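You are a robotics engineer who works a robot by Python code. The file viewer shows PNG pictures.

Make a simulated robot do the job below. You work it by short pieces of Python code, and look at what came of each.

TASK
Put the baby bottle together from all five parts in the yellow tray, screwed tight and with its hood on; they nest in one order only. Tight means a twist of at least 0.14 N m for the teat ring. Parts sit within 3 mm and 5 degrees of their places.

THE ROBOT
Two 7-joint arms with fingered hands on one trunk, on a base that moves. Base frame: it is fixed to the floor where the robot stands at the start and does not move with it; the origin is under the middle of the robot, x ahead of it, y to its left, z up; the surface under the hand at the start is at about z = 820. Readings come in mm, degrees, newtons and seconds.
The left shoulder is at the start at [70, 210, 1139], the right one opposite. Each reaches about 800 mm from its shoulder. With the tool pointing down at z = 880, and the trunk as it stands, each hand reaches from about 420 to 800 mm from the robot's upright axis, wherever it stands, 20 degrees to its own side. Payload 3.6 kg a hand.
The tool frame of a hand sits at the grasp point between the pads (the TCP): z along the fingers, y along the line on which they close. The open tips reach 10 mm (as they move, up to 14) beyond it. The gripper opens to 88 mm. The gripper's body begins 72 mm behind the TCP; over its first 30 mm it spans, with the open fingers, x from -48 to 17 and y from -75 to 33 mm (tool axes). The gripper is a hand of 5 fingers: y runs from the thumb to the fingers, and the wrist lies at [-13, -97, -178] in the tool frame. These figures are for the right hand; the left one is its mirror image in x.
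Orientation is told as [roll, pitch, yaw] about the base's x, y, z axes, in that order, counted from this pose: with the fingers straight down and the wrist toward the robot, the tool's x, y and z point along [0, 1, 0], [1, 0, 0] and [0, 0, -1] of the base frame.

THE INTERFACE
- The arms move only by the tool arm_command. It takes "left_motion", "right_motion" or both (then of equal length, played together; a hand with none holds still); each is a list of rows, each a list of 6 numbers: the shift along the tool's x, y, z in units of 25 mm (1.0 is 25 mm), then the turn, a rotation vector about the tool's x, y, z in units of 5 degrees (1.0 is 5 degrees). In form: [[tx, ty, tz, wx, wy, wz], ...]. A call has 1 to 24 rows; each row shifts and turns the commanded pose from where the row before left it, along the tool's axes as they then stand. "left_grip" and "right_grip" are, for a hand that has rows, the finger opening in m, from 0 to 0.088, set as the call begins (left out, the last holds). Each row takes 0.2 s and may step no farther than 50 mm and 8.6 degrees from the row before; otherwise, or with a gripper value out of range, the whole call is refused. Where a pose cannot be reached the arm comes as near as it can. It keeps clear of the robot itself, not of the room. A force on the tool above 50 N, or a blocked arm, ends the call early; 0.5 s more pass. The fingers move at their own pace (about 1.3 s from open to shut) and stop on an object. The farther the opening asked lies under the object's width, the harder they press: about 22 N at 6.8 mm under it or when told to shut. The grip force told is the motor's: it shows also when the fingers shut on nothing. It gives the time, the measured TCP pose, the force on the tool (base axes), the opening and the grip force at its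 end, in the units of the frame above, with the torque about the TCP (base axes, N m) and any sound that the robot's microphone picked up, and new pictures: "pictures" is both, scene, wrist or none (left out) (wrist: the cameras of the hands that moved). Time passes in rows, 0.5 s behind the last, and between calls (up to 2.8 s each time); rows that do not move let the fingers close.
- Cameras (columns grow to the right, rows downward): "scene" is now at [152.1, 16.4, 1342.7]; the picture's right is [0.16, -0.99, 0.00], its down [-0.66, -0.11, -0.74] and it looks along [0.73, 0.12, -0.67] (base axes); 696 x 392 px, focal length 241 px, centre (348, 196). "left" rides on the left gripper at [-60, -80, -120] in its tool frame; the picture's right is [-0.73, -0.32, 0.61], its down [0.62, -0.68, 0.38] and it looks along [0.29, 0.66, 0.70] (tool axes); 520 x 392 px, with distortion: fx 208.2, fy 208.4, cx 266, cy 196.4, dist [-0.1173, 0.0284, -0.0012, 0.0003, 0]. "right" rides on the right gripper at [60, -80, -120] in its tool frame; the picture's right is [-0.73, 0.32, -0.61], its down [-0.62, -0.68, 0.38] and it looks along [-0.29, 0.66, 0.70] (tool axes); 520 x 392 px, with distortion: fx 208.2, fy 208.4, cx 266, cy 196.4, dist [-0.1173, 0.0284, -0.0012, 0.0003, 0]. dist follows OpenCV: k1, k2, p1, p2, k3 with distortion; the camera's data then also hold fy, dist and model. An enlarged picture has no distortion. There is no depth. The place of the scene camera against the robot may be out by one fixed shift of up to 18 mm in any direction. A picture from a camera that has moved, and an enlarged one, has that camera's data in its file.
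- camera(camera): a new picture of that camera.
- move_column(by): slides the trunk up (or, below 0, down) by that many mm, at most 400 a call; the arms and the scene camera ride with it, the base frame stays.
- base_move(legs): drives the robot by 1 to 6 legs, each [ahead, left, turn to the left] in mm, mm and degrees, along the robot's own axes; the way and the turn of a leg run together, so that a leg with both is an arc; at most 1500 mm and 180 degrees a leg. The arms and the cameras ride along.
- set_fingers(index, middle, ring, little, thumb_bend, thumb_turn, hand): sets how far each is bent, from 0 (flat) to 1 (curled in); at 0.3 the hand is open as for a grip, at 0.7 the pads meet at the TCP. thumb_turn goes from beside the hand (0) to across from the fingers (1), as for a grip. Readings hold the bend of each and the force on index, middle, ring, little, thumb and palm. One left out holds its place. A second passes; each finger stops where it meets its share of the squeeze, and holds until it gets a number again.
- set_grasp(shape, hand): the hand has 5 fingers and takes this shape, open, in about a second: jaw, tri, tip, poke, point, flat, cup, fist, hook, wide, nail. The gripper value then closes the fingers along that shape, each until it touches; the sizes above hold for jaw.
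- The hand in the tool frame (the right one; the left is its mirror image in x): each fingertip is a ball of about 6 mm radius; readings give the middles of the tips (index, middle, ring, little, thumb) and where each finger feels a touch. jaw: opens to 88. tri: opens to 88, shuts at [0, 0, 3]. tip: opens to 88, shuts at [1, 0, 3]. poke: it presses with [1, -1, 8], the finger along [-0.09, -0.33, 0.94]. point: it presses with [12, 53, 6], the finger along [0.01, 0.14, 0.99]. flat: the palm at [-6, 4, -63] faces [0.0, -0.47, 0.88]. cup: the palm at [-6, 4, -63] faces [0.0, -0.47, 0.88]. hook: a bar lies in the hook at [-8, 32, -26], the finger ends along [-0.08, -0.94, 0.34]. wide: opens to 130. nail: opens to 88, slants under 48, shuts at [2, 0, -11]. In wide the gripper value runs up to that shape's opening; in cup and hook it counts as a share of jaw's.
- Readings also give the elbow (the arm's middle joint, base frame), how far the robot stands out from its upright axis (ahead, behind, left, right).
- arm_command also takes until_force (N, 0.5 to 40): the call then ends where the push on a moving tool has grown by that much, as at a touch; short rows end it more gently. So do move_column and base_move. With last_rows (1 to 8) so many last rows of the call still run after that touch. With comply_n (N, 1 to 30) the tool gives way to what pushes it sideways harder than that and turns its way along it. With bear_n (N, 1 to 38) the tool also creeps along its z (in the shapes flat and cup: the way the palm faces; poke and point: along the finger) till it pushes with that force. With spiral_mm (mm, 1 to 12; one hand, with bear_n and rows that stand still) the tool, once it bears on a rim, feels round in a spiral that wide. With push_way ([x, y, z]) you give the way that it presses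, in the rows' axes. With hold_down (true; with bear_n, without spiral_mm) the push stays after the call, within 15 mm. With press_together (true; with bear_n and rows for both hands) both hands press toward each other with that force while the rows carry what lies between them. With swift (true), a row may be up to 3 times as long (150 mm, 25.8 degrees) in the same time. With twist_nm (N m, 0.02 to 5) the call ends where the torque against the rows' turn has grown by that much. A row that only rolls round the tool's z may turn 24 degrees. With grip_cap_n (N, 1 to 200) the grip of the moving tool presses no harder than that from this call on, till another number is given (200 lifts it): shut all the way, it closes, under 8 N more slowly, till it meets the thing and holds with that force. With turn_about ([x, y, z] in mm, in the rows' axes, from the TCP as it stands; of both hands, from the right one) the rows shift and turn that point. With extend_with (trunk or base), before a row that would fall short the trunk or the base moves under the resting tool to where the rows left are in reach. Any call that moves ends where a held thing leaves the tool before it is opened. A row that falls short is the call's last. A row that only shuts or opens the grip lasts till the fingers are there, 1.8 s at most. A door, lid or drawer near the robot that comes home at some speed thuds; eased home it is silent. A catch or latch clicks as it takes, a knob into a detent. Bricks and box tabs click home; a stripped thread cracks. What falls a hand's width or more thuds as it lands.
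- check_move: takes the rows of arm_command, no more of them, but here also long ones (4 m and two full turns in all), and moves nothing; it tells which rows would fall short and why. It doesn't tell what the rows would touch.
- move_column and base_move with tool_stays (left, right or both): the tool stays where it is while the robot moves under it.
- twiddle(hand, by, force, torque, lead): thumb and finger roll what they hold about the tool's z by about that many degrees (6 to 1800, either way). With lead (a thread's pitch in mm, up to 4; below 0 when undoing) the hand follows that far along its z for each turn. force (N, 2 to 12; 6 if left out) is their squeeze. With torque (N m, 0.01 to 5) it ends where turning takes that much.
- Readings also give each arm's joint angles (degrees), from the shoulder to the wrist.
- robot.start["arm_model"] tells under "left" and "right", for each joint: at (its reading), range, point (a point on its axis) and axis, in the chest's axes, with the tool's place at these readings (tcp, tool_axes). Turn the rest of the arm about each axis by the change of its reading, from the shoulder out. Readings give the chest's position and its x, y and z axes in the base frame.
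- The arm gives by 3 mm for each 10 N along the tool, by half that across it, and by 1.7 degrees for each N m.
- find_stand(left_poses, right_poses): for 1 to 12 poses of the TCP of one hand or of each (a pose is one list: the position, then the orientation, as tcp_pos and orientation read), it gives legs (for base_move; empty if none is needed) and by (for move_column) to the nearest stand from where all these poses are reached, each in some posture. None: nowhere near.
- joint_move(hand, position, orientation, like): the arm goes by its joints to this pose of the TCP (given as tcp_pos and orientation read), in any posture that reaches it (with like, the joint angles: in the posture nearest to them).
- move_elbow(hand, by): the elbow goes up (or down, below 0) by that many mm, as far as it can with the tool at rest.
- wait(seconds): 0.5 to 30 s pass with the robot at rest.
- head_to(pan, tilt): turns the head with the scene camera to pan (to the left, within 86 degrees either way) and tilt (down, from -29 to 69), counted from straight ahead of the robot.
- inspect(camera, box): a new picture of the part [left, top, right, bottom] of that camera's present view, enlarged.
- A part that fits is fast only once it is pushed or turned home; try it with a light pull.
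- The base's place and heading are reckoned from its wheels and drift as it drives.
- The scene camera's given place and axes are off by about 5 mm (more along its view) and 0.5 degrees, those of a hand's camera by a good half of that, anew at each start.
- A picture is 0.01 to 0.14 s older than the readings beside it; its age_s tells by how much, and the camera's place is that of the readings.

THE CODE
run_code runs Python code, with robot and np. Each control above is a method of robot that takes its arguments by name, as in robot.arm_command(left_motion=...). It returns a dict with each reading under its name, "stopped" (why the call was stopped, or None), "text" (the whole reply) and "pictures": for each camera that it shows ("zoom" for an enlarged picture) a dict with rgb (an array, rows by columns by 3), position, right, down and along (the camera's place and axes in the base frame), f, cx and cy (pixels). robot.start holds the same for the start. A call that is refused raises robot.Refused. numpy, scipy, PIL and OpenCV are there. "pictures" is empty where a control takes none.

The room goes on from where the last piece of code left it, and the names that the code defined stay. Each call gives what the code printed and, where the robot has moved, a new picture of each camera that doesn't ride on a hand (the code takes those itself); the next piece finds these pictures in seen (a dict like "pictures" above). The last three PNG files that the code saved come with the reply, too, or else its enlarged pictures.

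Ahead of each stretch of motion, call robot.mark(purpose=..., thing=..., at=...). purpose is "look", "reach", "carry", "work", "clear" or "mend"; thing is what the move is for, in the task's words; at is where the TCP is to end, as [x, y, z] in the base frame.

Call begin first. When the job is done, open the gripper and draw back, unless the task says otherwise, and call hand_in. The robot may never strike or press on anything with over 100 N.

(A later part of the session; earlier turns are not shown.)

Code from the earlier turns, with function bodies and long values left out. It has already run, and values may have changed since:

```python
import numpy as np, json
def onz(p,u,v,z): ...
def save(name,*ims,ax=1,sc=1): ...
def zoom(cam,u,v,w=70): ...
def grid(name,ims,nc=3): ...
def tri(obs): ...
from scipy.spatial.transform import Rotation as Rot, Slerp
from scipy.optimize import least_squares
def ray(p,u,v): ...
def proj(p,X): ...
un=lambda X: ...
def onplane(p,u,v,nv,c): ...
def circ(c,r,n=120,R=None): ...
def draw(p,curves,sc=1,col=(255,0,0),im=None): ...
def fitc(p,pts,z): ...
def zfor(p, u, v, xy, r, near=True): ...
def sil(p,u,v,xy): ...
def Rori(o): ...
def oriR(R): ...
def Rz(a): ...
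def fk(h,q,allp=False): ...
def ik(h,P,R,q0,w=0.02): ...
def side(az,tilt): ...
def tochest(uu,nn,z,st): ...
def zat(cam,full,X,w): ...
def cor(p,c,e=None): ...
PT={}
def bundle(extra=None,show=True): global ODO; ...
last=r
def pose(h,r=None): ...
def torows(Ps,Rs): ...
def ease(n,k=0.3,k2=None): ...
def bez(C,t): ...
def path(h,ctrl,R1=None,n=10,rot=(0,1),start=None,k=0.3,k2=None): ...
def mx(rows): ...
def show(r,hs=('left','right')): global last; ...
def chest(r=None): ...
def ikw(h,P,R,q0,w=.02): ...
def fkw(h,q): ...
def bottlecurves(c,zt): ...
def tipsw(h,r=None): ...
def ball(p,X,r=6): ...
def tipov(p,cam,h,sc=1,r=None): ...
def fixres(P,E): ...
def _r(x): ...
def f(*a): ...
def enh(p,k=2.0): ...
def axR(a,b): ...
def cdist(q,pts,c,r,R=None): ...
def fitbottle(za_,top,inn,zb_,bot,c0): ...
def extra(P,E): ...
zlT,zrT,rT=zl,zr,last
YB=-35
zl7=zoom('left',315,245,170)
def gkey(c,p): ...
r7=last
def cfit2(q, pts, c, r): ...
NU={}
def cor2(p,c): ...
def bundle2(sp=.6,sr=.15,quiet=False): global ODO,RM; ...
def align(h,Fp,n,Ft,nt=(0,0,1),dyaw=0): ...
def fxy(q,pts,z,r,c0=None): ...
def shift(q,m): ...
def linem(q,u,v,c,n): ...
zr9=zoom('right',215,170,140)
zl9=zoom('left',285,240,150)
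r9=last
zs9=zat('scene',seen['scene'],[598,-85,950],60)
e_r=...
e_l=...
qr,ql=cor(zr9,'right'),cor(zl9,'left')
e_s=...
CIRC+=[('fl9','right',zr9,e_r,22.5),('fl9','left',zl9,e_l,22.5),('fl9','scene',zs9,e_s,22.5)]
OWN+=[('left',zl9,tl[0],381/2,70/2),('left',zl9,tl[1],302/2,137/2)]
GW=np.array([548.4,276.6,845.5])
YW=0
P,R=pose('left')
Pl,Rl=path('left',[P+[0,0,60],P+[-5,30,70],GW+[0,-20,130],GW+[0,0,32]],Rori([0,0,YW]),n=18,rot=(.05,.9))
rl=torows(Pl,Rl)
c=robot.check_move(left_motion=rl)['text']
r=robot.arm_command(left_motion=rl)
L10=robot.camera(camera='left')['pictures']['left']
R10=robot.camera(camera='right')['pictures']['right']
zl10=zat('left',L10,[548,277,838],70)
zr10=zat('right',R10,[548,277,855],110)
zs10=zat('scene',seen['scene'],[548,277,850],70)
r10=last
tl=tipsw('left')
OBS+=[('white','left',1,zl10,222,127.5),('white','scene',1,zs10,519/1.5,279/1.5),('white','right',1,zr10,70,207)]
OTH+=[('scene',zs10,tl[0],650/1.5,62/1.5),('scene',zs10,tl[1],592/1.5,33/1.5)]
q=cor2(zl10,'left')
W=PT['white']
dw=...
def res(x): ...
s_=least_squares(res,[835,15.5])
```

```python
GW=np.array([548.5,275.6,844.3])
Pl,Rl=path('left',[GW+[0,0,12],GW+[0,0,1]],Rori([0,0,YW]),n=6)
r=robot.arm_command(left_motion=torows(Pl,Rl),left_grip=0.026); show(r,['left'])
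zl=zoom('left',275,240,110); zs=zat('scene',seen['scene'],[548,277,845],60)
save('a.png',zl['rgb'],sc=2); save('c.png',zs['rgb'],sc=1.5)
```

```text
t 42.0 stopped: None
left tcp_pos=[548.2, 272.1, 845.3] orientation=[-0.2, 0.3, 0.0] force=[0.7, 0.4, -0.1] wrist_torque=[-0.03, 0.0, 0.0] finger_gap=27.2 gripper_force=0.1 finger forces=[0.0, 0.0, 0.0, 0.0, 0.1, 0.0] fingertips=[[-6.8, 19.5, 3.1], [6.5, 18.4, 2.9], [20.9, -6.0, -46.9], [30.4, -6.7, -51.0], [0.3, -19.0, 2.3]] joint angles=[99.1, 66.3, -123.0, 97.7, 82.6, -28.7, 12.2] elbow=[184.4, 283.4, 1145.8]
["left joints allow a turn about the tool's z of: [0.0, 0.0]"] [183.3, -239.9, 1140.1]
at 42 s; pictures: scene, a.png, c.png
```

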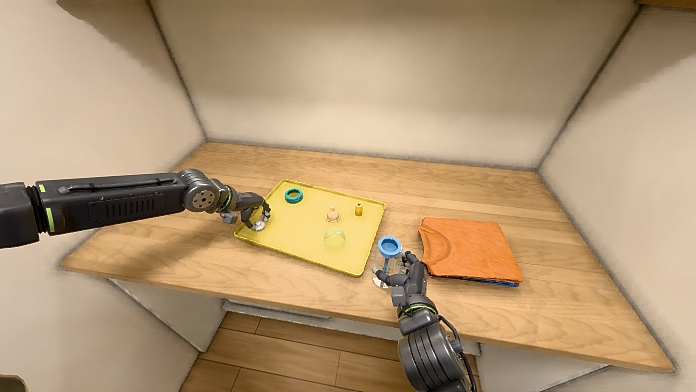

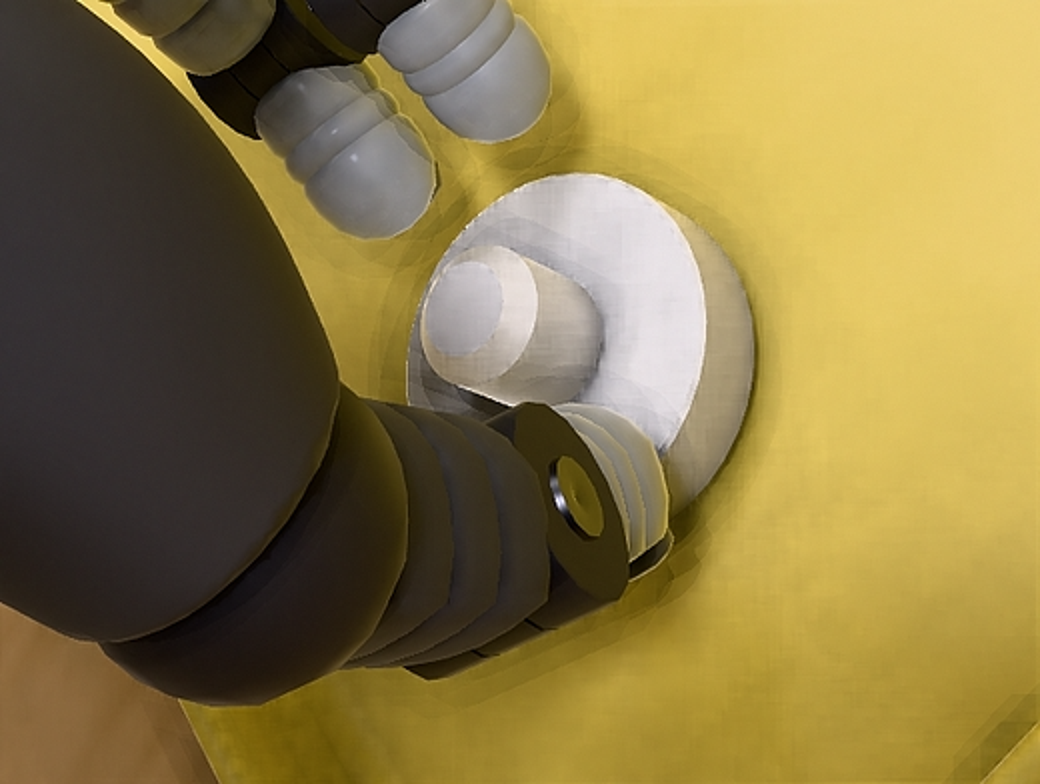

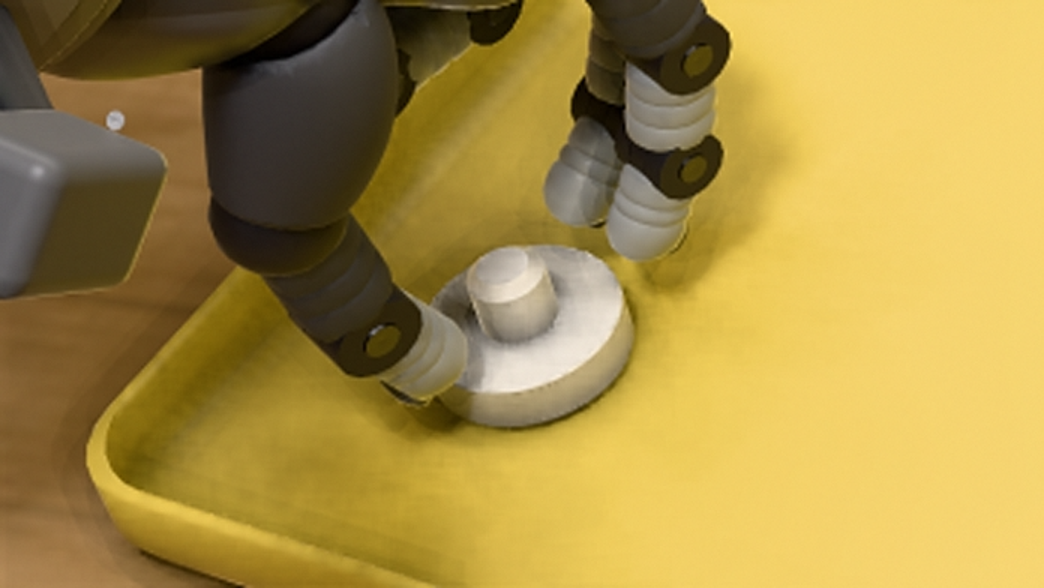

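```python
def intool(p,r,h):
    P,R=pose(h,r); return R.T@(p['position']-P), np.degrees(Rot.from_matrix(R.T@np.stack([p['right'],p['down'],p['along']],1)).as_rotvec())
for p,r_ in((zlT,rT),(zl7,r7),(zl9,r9),(zl10,r10),(zl,last)): print(*[x.round(2) for x in intool(p,r_,'left')])
zl11,zs11,r11=zl,zs,last
P,R=pose('left'); q=cor(zl,'left')
dw=np.array([(406,380),(420,300),(470,222),(530,182),(580,173),(650,195),(695,255),(706,330),(690,410),(668,452)])/2
s_=least_squares(lambda c:cdist(q,dw,c,15.6),[548,275,833.6]); f('disc',s_.x,s_.fun,'tool',R.T@(s_.x-P))
K=onz(q,464/2,308/2,845.9); f('knob',K,R.T@(K-P)); f('disc at z',fxy(q,dw,833.6,15.6,W[:2])[0])
tl=tipsw('left'); 
for X,uv in((tl[0],(489,82)),(tl[1],(372,175))): f('tip',R.T@(onz(q,uv[0]/2,uv[1]/2,X[2])-X))
qs=cor(zs,'scene'); K2=onz(qs,502/1.5,264/1.5,845.9); f('scene knob',K2)
for X,uv in((tl[0],(644,228)),(tl[1],(581,192)),(tl[4],(430,362))): f('scene tip',onz(qs,uv[0]/1.5,uv[1]/1.5,X[2])-X)
```

```text
[ -58.   -80.1 -117.6] [ -39.3  -45.6 -136.1]
[ -56.7  -80.5 -119. ] [ -39.4  -45.7 -136.1]
[ -57.7  -80.1 -118.9] [ -39.4  -45.6 -136.1]
[ -59.6  -78.5 -118.4] [ -39.3  -45.7 -136.2]
[ -56.8  -78.7 -119.5] [ -39.4  -45.8 -136. ]
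disc [548.3, 275.1, 835.0] [-0.0, 0.0, 0.0, -0.0, -0.1, 0.1, 0.1, -0.1, -0.0, 0.0] tool [3.0, 0.1, 10.3]
knob [549.3, 275.8, 845.9] [3.7, 1.1, -0.6]
disc at z [549.2, 275.6]
tip [1.2, 1.5, -0.0]
tip [2.2, 2.9, -0.0]
scene knob [549.2, 276.7, 845.9]
scene tip [1.1, 1.6, 0.0]
scene tip [2.2, 2.7, 0.0]
scene tip [1.2, 0.4, 0.0]
at 42 s; pictures: none, as the robot has not moved
```

```python
C0=dict(left=np.array([-57.8,-79.6,-118.7])); RC=dict(left=Rot.from_rotvec(np.radians([-39.36,-45.68,-136.1])).as_matrix())
def cpose(p,h='left'):
    R=np.stack([p['right'],p['down'],p['along']],1)@RC[h].T; R=Rot.from_matrix(R).as_matrix(); return p['position']-R@C0[h],R
def now(h='left'): return cpose(robot.camera(camera=h)['pictures'][h],h)
P,R=now(); f(P,oriR(R))
d=R.T@np.array([0,2.3,-2.0])/25
r=robot.arm_command(left_motion=[[*d,0,0,0]]+[[0]*6]*6,left_grip=0.0,grip_cap_n=7); show(r,['left']); print(r.get('left_touch'))
f(now()[0])
zl=zoom('left',275,240,110); zs=zat('scene',seen['scene'],[548,277,845],60)
save('a.png',zl['rgb'],sc=2); save('c.png',zs['rgb'],sc=1.5)
```

```text
[549.3, 273.0, 846.2] [-0.2, 0.2, -0.1]
t 44.0 stopped: None
left tcp_pos=[549.2, 274.8, 844.2] orientation=[-0.2, 0.3, 0.0] force=[0.0, -0.5, 0.3] wrist_torque=[0.0, -0.02, 0.04] finger_gap=4.9 gripper_force=4.6 finger forces=[1.6, 3.3, 0.0, 0.1, 4.6, 0.0] fingertips=[[-7.9, 6.0, 3.0], [7.9, 6.1, 3.3], [20.9, -5.7, -49.5], [29.9, -8.1, -55.1], [-0.1, -11.5, 2.6]] joint angles=[98.8, 66.2, -122.9, 97.2, 83.2, -28.4, 11.4] elbow=[185.2, 284.6, 1145.1]
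["left joints allow a turn about the tool's z of: [0.0, 0.0]"] [183.3, -240.0, 1140.1]
[[-2.9, 4.0, 2.8], [5.4, 3.4, 3.6], None, None, [0.3, -7.3, 1.9]]
[549.1, 274.8, 845.1]
at 44 s; pictures: scene, a.png, c.png
```

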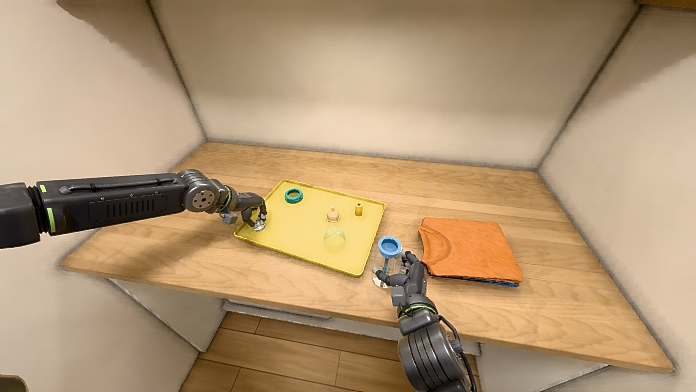

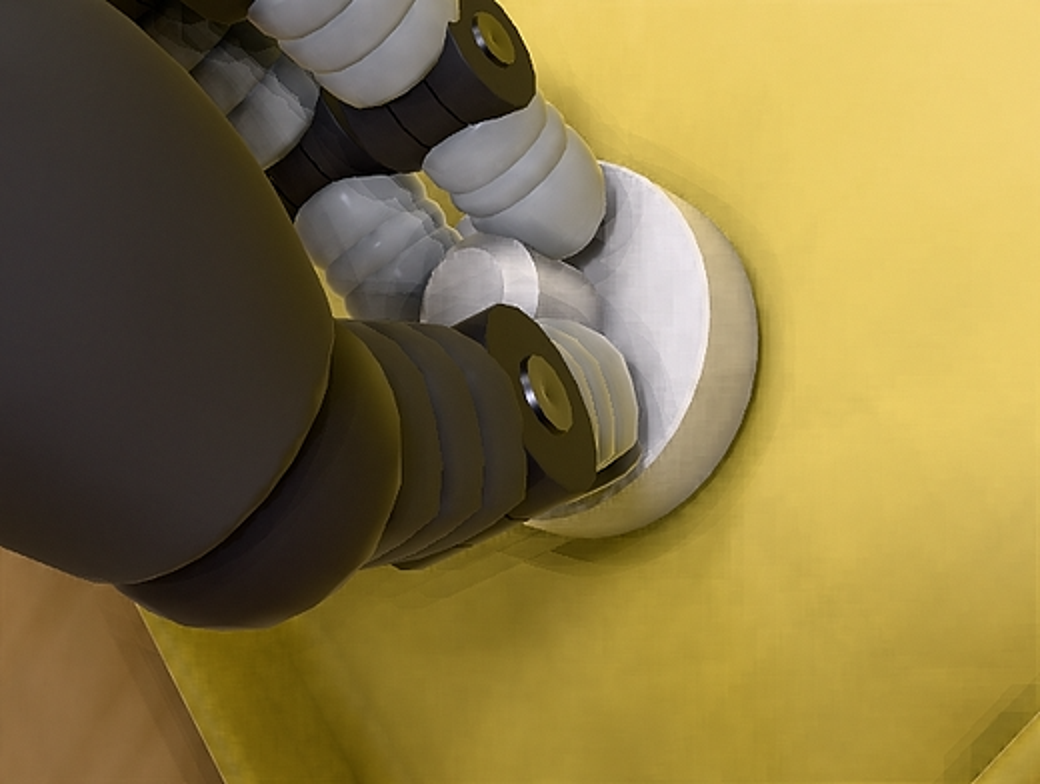

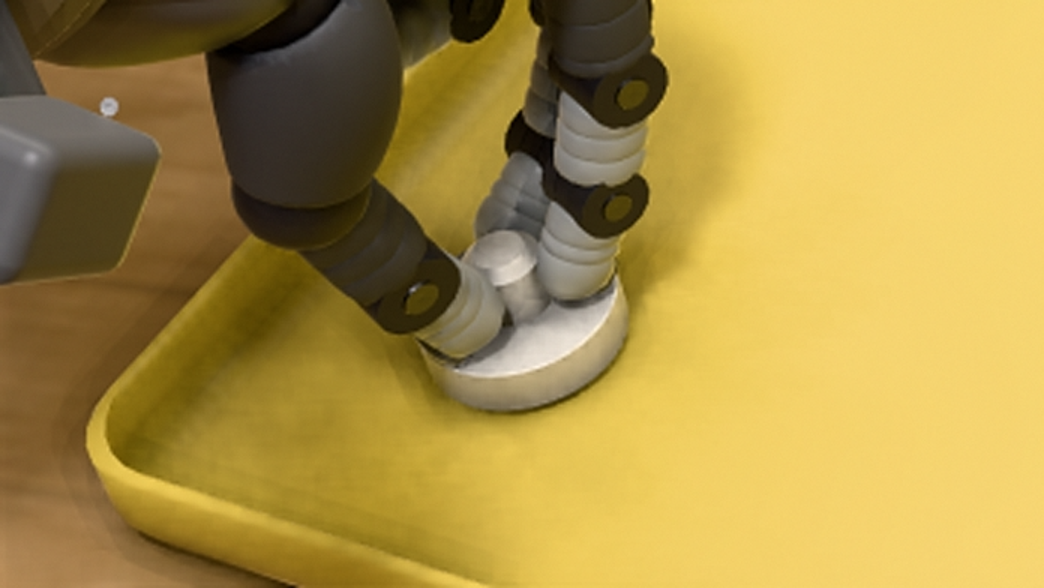

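```python
FL=PT['fl9'].copy()
P,R=now(); RT=Rori([0,0,YB]); E=np.r_[FL[:2],980]-RT@[.3,-1.3,0]
robot.mark(purpose='carry',thing='vent insert',at=[E[0],E[1],962])
Pl,Rl=path('left',[P+[0,0,70],P+[10,-40,170],E+[-5,60,50],E+[0,0,35],E],RT,n=20,rot=(.1,.9),start=(P,R))
rl=torows(Pl,Rl); print(mx(rl)); c=robot.check_move(left_motion=rl)['text']; print(c)
assert c.startswith('every')
r=robot.arm_command(left_motion=rl); show(r); print(r.get('left_touch')); f(E,now()[0],oriR(now()[1]))
zr12=zoom('right',212,165,120); zl12=zoom('left',290,245,110); zs12=zat('scene',seen['scene'],[598,-85,960],60)
save('a.png',zr12['rgb'],sc=2); save('b.png',zl12['rgb'],sc=2); save('c.png',zs12['rgb'],sc=1.5)
```

```text
(np.float64(27.08431666034005), np.float64(2.6142606055928717))
every row is in reach
left fingertips at the last pose, as now bent (base frame): [[598.0, -94.0, 974.0], [607.0, -82.0, 974.0], [605.0, -64.0, 1027.0], [609.0, -56.0, 1032.0], [588.0, -78.0, 975.0]]
t 49.0 stopped: None
left tcp_pos=[598.5, -84.5, 978.3] orientation=[0.3, 0.0, -34.7] force=[-0.1, -1.1, 0.1] wrist_torque=[-0.02, 0.0, 0.02] finger_gap=4.9 gripper_force=7.1 finger forces=[1.9, 6.8, 0.1, 0.0, 6.7, 0.1] fingertips=[[-6.0, 5.0, 3.2], [7.3, 6.5, 3.4], [21.1, -3.9, -54.5], [30.9, -4.8, -58.4], [-0.1, -11.5, 2.6]] joint angles=[110.9, 29.7, -110.0, 116.8, 80.7, -41.6, 35.7] elbow=[349.5, 202.3, 1232.6]
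right tcp_pos=[597.8, -85.2, 890.3] orientation=[64.5, -0.8, -17.9] force=[-0.2, 0.2, 3.3] wrist_torque=[0.0, 0.0, 0.04] finger_gap=45.4 gripper_force=22.0 finger forces=[12.2, 7.0, 2.9, 0.0, 21.6, 0.0] fingertips=[[4.6, 30.5, 2.5], [-8.1, 31.7, 3.0], [-22.9, 31.1, -0.3], [-35.6, 27.4, -9.9], [-0.6, -31.9, 2.3]] joint angles=[-6.9, 12.2, -37.0, 132.4, -31.0, -58.5, 107.4] elbow=[339.0, -456.5, 836.3]
["left joints allow a turn about the tool's z of: [100.0, -130.0]"] [182.7, -241.3, 1140.2]
[[-4.3, 3.0, 3.1], [4.7, 2.7, 4.0], None, None, [1.3, -7.2, 2.9]]
[597.7, -85.1, 980.0] [596.9, -86.3, 978.6] [0.3, 0.1, -34.8]
at 49 s; pictures: scene, a.png, b.png, c.png
```

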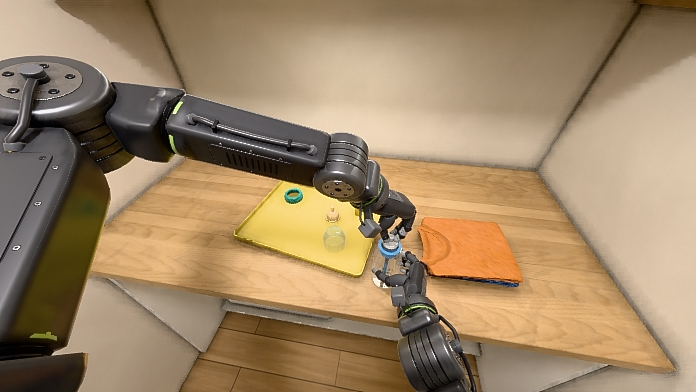

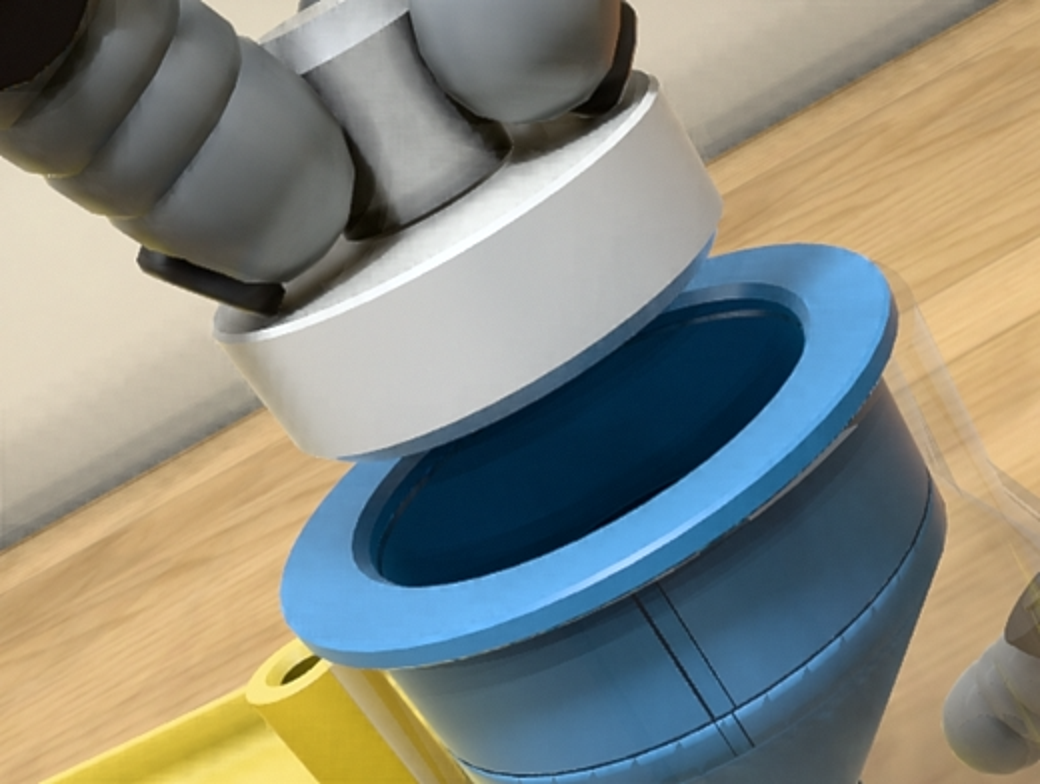

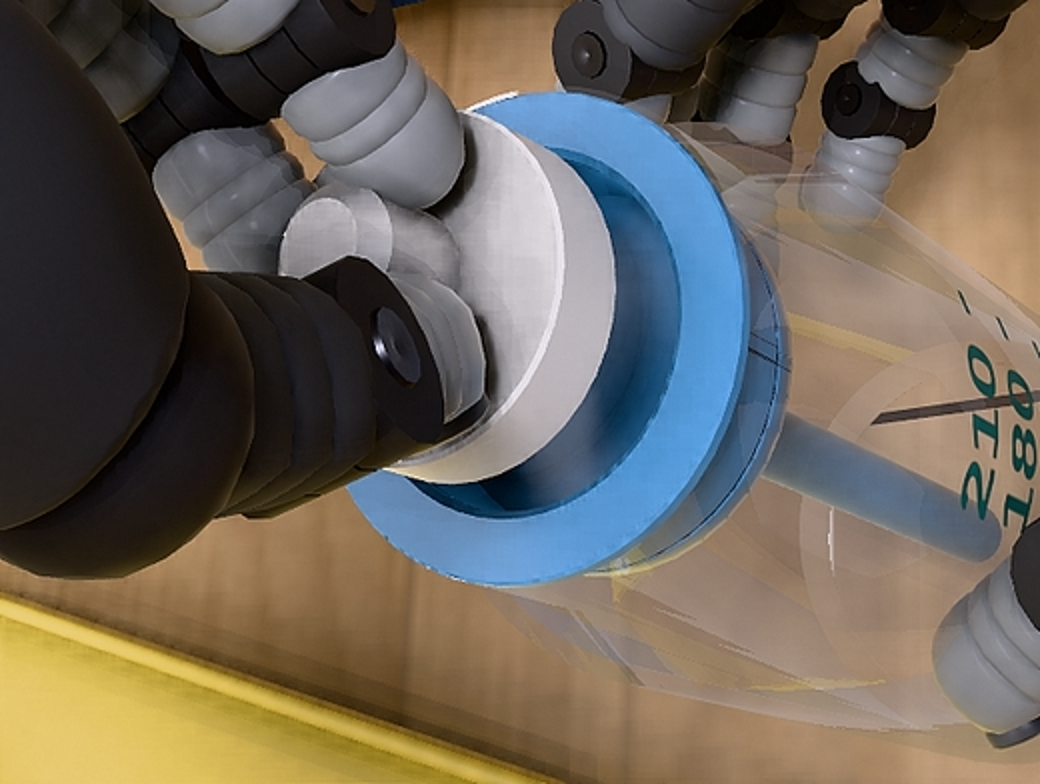

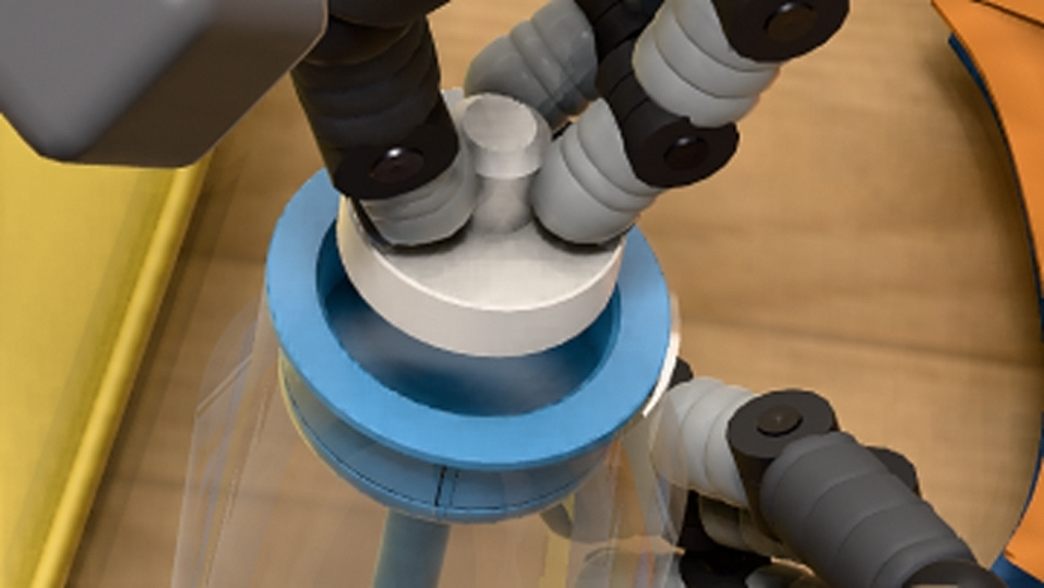

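```python
def relfit(refs,parts,ref0,c0,tilt=True,extra=None):
    # refs: {cam:(pic,[(pts,r,dz)])}: circles on the bottle's axis; parts: {cam:[(pts,r,dz)]}; each camera may shift as a whole
    cams=list(refs); Q={c:cor(refs[c][0],c) for c in cams}
    def res(x):
        R=axR(*x[3:5]); out=[]
        for i,c in enumerate(cams):
            sh=x[5+3*i:8+3*i]; q=dict(Q[c]); q['position']=q['position']+sh
            for pts,r_,dz in refs[c][1]: out.append(cdist(q,pts,ref0+[0,0,dz],r_)/.2)
            for pts,r_,dz in parts.get(c,[]): out.append(cdist(q,pts,x[:3]+R[:,2]*dz,r_,R)/.2)
            out.append(sh/1.5)
        out.append(x[3:5]/(.1 if tilt else .001))
        return np.concatenate(out)
    s_=least_squares(res,np.r_[c0,0,0,np.zeros(3*len(cams))],x_scale=[1,1,1,.01,.01]+[1]*3*len(cams)); x=s_.x
    f('part-ref',x[:3]-ref0,'tilt',np.degrees(x[3:5]),'shifts',x[5:],'rms*10',s_.fun.std()*2,'max',np.abs(s_.fun).max()*.2)
    return x[:3],axR(*x[3:5])[:,2],{c:x[5+3*i:8+3*i] for i,c in enumerate(cams)}
A2=lambda *p:np.array(p)/2; A15=lambda *p:np.array(p)/1.5
refs=dict(right=(zr12,[(A2((281,600),(300,535),(345,475),(720,255),(800,243),(860,253),(889,290),(880,345),(820,425),(700,515),(560,597),(440,640),(350,650),(300,635)),22.5,0)]),
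 left=(zl12,[(A2((350,490),(400,555),(510,587),(600,560),(690,470),(740,350),(738,240),(690,150),(620,103),(550,91),(480,107)),22.5,0)]),
 scene=(zs12,[(A15((265,270),(280,215),(320,170),(640,230),(668,300),(655,370),(590,435),(500,458),(400,440),(310,370),(272,310)),22.5,0)]))
for hh in (6.5,7.5):
  parts=dict(right=[(A2((216,338),(260,344),(350,322),(450,272),(550,205),(630,135),(658,90)),15.5,0),(A2((305,455),(360,458),(450,428),(560,365),(660,290),(710,240),(722,208)),15.5,-hh)],
   left=[(A2((470,111),(520,135),(555,200),(563,280),(545,360),(500,425),(440,457)),15.5,0),(A2((560,160),(600,215),(614,290),(600,365),(555,435),(490,478),(440,482)),15.5,-hh)],
   scene=[(A15((340,205),(365,260),(430,300),(500,311),(570,295),(620,250)),15.5,0),(A15((340,255),(380,320),(440,348),(500,357),(560,343),(610,295)),15.5,-hh)])
  c,n,sh=relfit(refs,parts,FL,FL+[0,0,17])
```

```text
part-ref [-0.3, 0.1, 15.6] tilt [2.9, 1.9] shifts [2.5, 1.6, -0.8, 1.7, 1.3, -3.4, 0.8, 0.4, -1.4] rms*10 3.2 max 0.9
part-ref [-0.2, 0.1, 16.5] tilt [0.6, 1.7] shifts [1.7, 1.2, -0.5, 1.7, 1.3, -3.2, 0.8, 0.4, -1.3] rms*10 2.2 max 0.7
at 49 s; pictures: none, as the robot has not moved
```

```python
def lower(c,n,tgt_xy,dzs,nalign=2,**kw):
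    P,R=now(); n=n/np.linalg.norm(n); v=np.cross(n,[0,0,1.]); Ps=[P];Rs=[R]
    for i,z in enumerate(dzs):
        a=min(1,(i+1)/nalign); Q=Rot.from_rotvec(v*a).as_matrix()
        Ps.append(c+np.r_[(np.array(tgt_xy)-c[:2])*a,-z]+Q@(P-c)); Rs.append(Q@R)
    r=robot.arm_command(left_motion=torows(Ps,Rs),**kw); show(r); P2,R2=now(); f('from',P,'to',P2,oriR(R2),'sank',P[2]-P2[2]); return r
r=lower(c,n,FL[:2],[1.5,4,6.5,8.5,10.5,12.5,14,15.5,17,18,19,20,21],until_force=4)
zr13=zoom('right',212,165,120); zl13=zoom('left',280,240,110); zs13=zat('scene',seen['scene'],[598,-85,955],60)
save('a.png',zr13['rgb'],sc=2); save('b.png',zl13['rgb'],sc=2); save('c.png',zs13['rgb'],sc=1.5)
```

```text
t 52.1 stopped: None
left tcp_pos=[597.6, -86.0, 957.0] orientation=[2.0, 0.7, -34.7] force=[-0.3, 0.9, -0.1] wrist_torque=[0.01, 0.0, -0.02] finger_gap=3.6 gripper_force=6.9 finger forces=[1.3, 6.0, 0.0, 0.0, 6.2, 0.1] fingertips=[[-6.0, 5.0, 3.2], [7.3, 6.5, 3.4], [21.1, -3.9, -54.5], [30.9, -4.8, -58.4], [-0.1, -11.6, 3.1]] joint angles=[108.9, 28.7, -111.4, 117.3, 74.7, -41.7, 39.2] elbow=[357.7, 203.4, 1221.9]
right tcp_pos=[597.8, -85.3, 890.2] orientation=[64.5, -0.8, -17.9] force=[-0.4, 0.3, 2.6] wrist_torque=[-0.02, -0.03, 0.0] finger_gap=45.3 gripper_force=22.0 finger forces=[11.0, 7.0, 3.1, 0.1, 21.2, 0.1] fingertips=[[5.3, 31.7, 3.7], [-8.1, 31.7, 3.0], [-22.9, 31.1, -0.3], [-35.6, 27.4, -9.9], [-0.6, -31.9, 2.3]] joint angles=[-6.9, 12.2, -37.0, 132.5, -31.0, -58.5, 107.4] elbow=[339.0, -456.5, 836.3]
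["left joints allow a turn about the tool's z of: [100.0, -130.0]"] [182.7, -241.4, 1140.2]
from [596.9, -86.3, 978.6] to [596.7, -85.3, 956.4] [1.9, 0.6, -34.6] sank 22.2
at 52 s; pictures: scene, a.png, b.png, c.png
```

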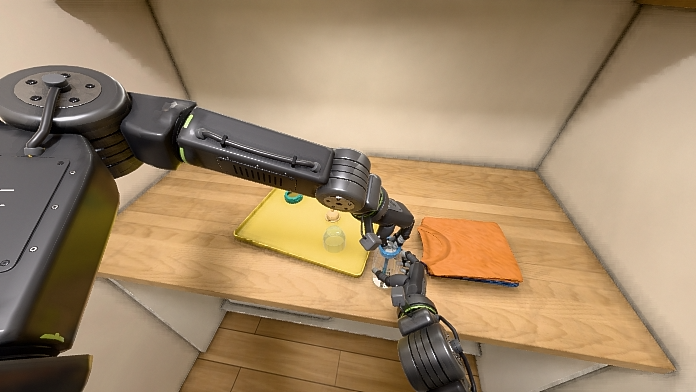

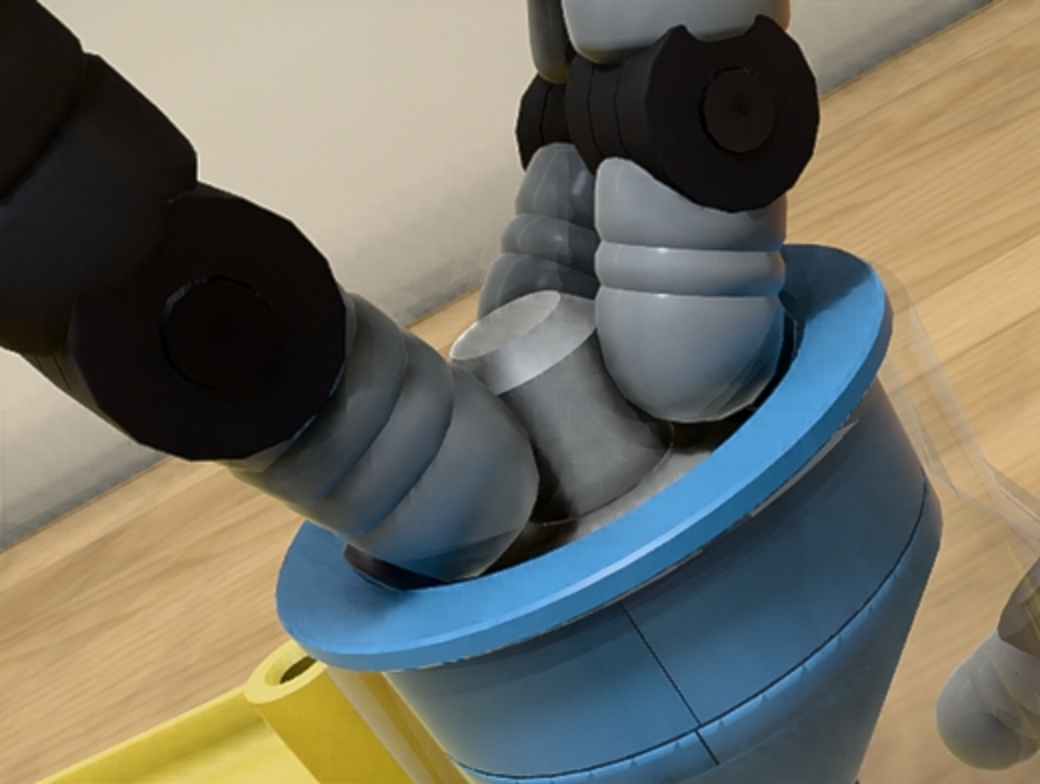

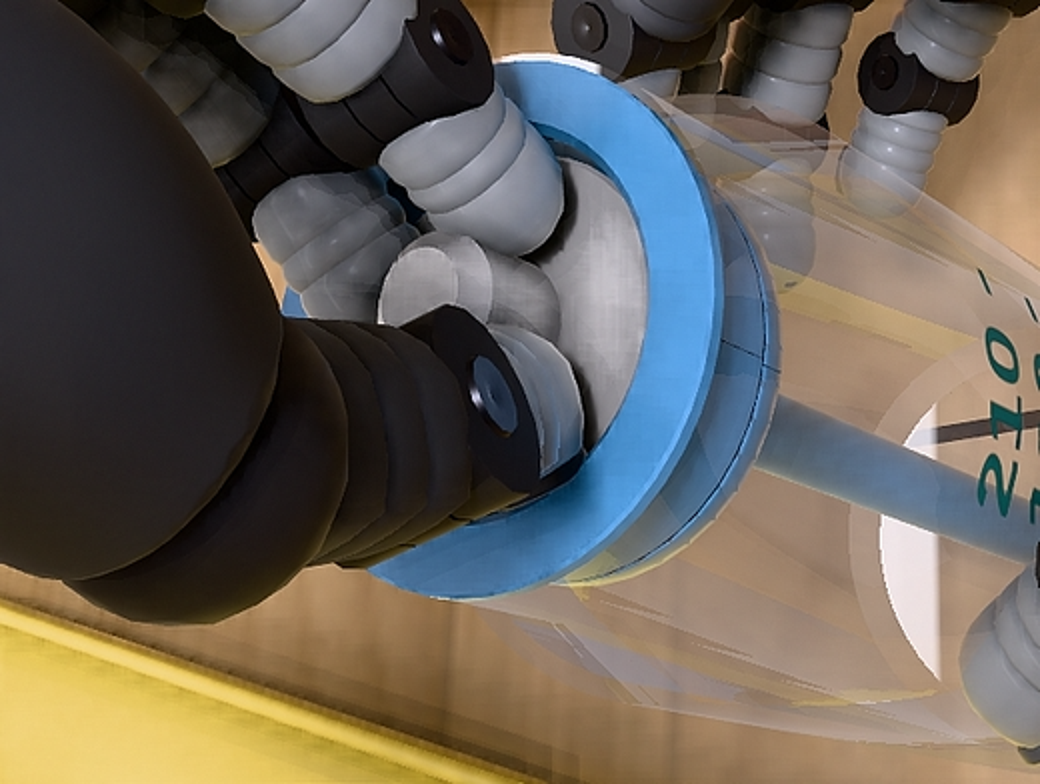

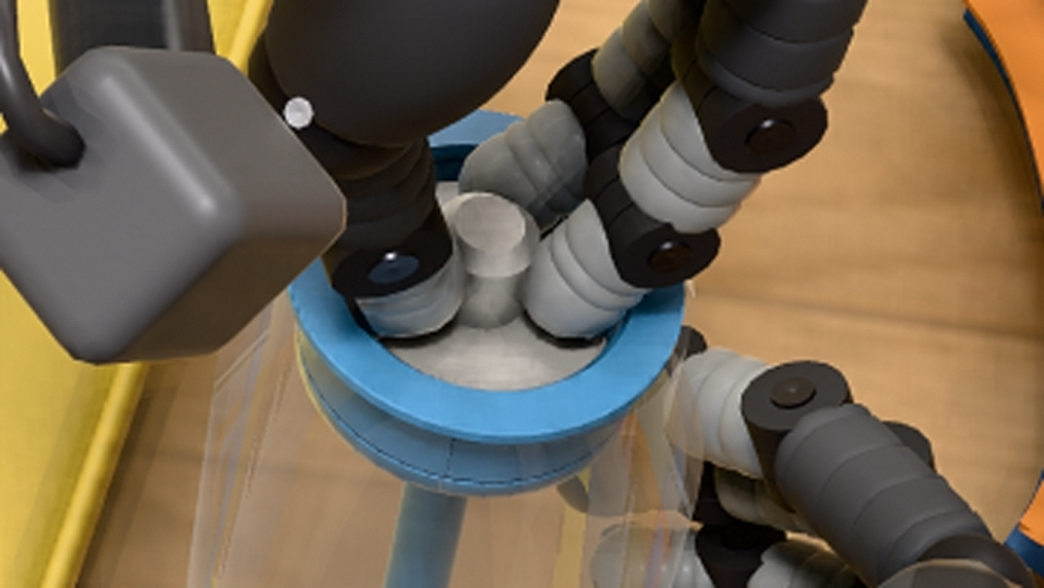

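```python
def shq(p,c,s3):
    q=cor(p,c); q['position']=q['position']+s3; return q
qr=shq(zr13,'right',sh['right']); qr0=shq(zr12,'right',sh['right'])
f('knob top',sil(qr,507/2,325/2,FL[:2]),'knob base',zfor(qr,610/2,505/2,FL[:2],6),'before: knob base',zfor(qr0,440/2,208/2,FL[:2],6),'chamfer',zfor(qr,545/2,372/2,FL[:2],6),zfor(qr0,355/2,47/2,FL[:2],6),'FL',FL)
ql=cor2(zl9,'left')
f('hole',fitc(ql,A2((357,375),(385,280),(480,214),(540,232),(570,300),(555,390),(500,465),(430,482)),FL[2]),'chamfer out',fitc(ql,A2((345,375),(375,280),(480,208),(570,300),(555,390)),FL[2]))
for rr_ in (15.8,16.3): f('floor',[zfor(ql,u/2,v/2,FL[:2],rr_,False) for u,v in[(420,400),(440,315),(490,262),(540,246)]])
qs=cor2(zs9,'scene'); f('floor scene',[zfor(qs,u/1.5,v/1.5,FL[:2],16,False) for u,v in[(450,190),(530,205),(380,207)]])
q=cor2(zr10,'right'); W=PT['white'][:2]; f('white side',[sil(q,u/2,v/2,W) for u,v in [(95,575),(352,311),(185,597),(412,331),(97,472),(198,368)]])
```

```text
knob top [0.6, 958.8] knob base 947.1 before: knob base 968.4 chamfer 956.9 978.0 FL [596.8, -84.1, 950.7]
hole [[596.3, -83.8], 16.0, 0.2] chamfer out [[597.2, -83.4], 16.8, 0.1]
floor [938.4, 938.3, 938.0, 937.8]
floor [937.8, 937.8, 937.3, 936.6]
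floor scene [937.6, 938.0, 938.2]
white side [[15.3, 835.7], [15.4, 833.8], [15.7, 824.3], [15.2, 824.9], [6.2, 844.8], [5.6, 844.4]]
at 52 s; pictures: none, as the robot has not moved
```

```python
robot.mark(purpose='work',thing='vent insert',at=[597,-85,955])
P,R=now(); d=R.T@[0,0,-.8]/25
r=robot.arm_command(left_motion=[[*d,0,0,0]]*5,until_force=4); show(r); f(now()[0])
zr14=zoom('right',212,165,120)
qr=shq(zr14,'right',sh['right'])
save('a.png',zr14['rgb'],sc=2)
```

```text
t 53.5 stopped: stopped in row 5 (left hand): the force on the tool changed by as much as was asked; the commanded pose now lies on the row's line, as far along as the tool got
left tcp_pos=[597.5, -85.8, 956.7] orientation=[2.0, 0.7, -34.7] force=[-0.1, -1.1, 1.4] wrist_torque=[0.01, 0.03, 0.0] finger_gap=3.5 gripper_force=6.9 finger forces=[2.0, 6.3, 0.1, 0.0, 6.9, 0.1] fingertips=[[-6.0, 5.0, 3.2], [7.3, 6.5, 3.4], [21.1, -3.9, -54.5], [30.9, -4.8, -58.4], [-0.1, -11.6, 3.1]] joint angles=[109.1, 28.7, -111.5, 117.3, 74.9, -41.6, 39.1] elbow=[357.9, 201.7, 1219.1]
right tcp_pos=[597.8, -85.3, 890.2] orientation=[64.6, -0.8, -17.9] force=[0.0, 0.3, 3.0] wrist_torque=[-0.04, -0.03, 0.03] finger_gap=45.3 gripper_force=22.0 finger forces=[10.6, 7.1, 3.2, 0.1, 21.3, 0.0] fingertips=[[5.3, 31.7, 3.7], [-8.1, 31.7, 3.0], [-22.9, 31.1, -0.3], [-35.6, 27.4, -9.9], [-0.6, -31.9, 2.3]] joint angles=[-6.8, 12.2, -37.0, 132.6, -30.9, -58.7, 107.3] elbow=[339.7, -454.4, 836.2]
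["left joints allow a turn about the tool's z of: [100.0, -130.0]", "stopped in row 5 (left hand): the force on the tool changed by as much as was asked; the commanded pose now lies on the row's line, as far along as the tool got"] [183.2, -241.3, 1138.6]
[596.6, -85.1, 956.1]
at 54 s; pictures: scene, a.png
```

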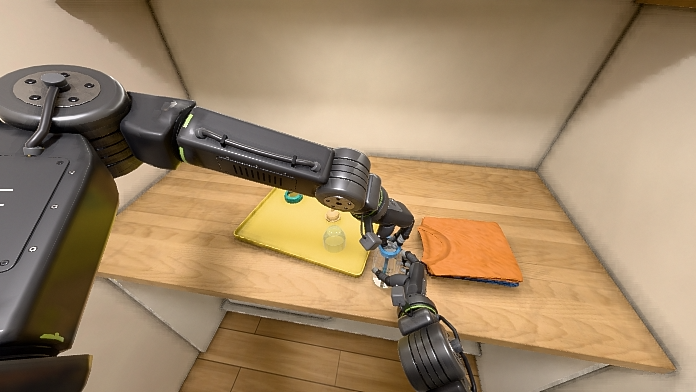

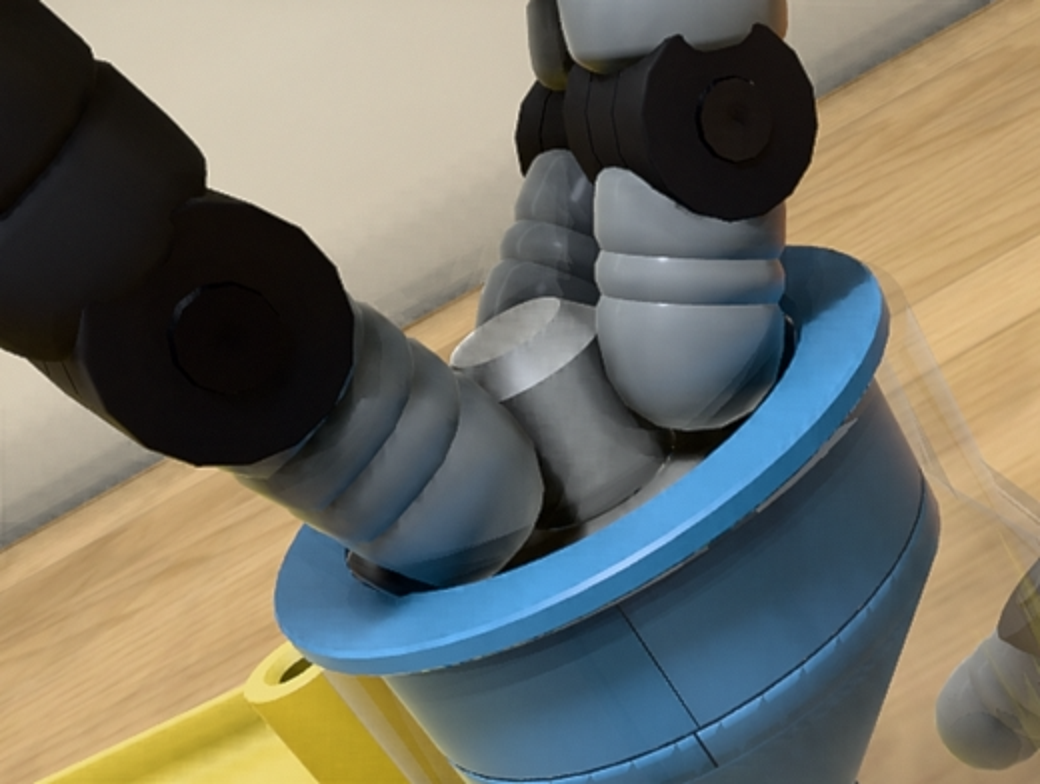

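```python
GN=np.array([691.8,126.3,841.8]); YN=-15
robot.mark(purpose='reach',thing='teat',at=GN.tolist())
P,R=now()
Pl,Rl=path('left',[P+[0,0,55],P+[10,25,55],GN+[-10,-25,135],GN+[0,0,48]],Rori([0,0,YN]),n=15,rot=(.1,.9),start=(P,R))
rl=[[0]*6]+torows(Pl,Rl); print(mx(rl)); c=robot.check_move(left_motion=rl)['text']; print(c)
assert c.startswith('every')
r=robot.arm_command(left_motion=rl,left_grip=0.016); show(r); f(now()[0],oriR(now()[1]))
L15=robot.camera(camera='left')['pictures']['left']; R15=robot.camera(camera='right')['pictures']['right']; r15=last
zl15=zat('left',L15,[692,126,845],90); zr15=zoom('right',215,172,100); zs15=zat('scene',seen['scene'],[598,-85,952],50); zt15=zat('scene',seen['scene'],[692,126,860],70)
save('a.png',zl15['rgb'],sc=2); save('b.png',zr15['rgb'],sc=2); grid('c.png',[zs15,zt15],2)
```

```text
(np.float64(23.528214552239778), np.float64(1.9590062768211052))
every row is in reach
left fingertips at the last pose, as now bent (base frame): [[697.0, 118.0, 887.0], [701.0, 131.0, 887.0], [696.0, 148.0, 945.0], [697.0, 157.0, 949.0], [682.0, 129.0, 887.0]]
t 58.0 stopped: None
left tcp_pos=[694.0, 126.1, 888.6] orientation=[0.0, 0.0, -15.1] force=[0.5, -0.4, -0.4] wrist_torque=[0.04, 0.01, -0.04] finger_gap=14.4 gripper_force=0.1 finger forces=[0.1, 0.0, 0.0, 0.0, 0.1, 0.0] fingertips=[[-8.8, 14.2, 3.7], [6.9, 14.5, 3.2], [20.9, -6.5, -46.1], [30.0, -6.6, -52.1], [-0.1, -12.8, 2.3]] joint angles=[95.9, 37.3, -112.5, 84.2, 90.6, -35.0, 9.8] elbow=[333.4, 236.0, 1157.1]
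right tcp_pos=[597.8, -85.3, 890.1] orientation=[64.5, -0.8, -17.9] force=[0.1, -0.7, 2.0] wrist_torque=[-0.07, -0.05, -0.01] finger_gap=45.2 gripper_force=22.2 finger forces=[11.0, 7.4, 3.1, 0.1, 20.8, 0.1] fingertips=[[5.9, 30.7, 3.8], [-8.1, 31.7, 3.0], [-22.9, 31.1, -0.3], [-35.6, 27.4, -9.9], [-0.6, -31.9, 2.3]] joint angles=[-7.0, 12.3, -37.0, 132.3, -31.2, -58.3, 107.6] elbow=[335.1, -456.2, 837.9]
["left joints allow a turn about the tool's z of: [60.0, -120.0]"] [183.0, -240.3, 1141.1]
[692.4, 125.9, 890.8] [0.1, 0.1, -15.1]
at 58 s; pictures: scene, a.png, b.png, c.png
```

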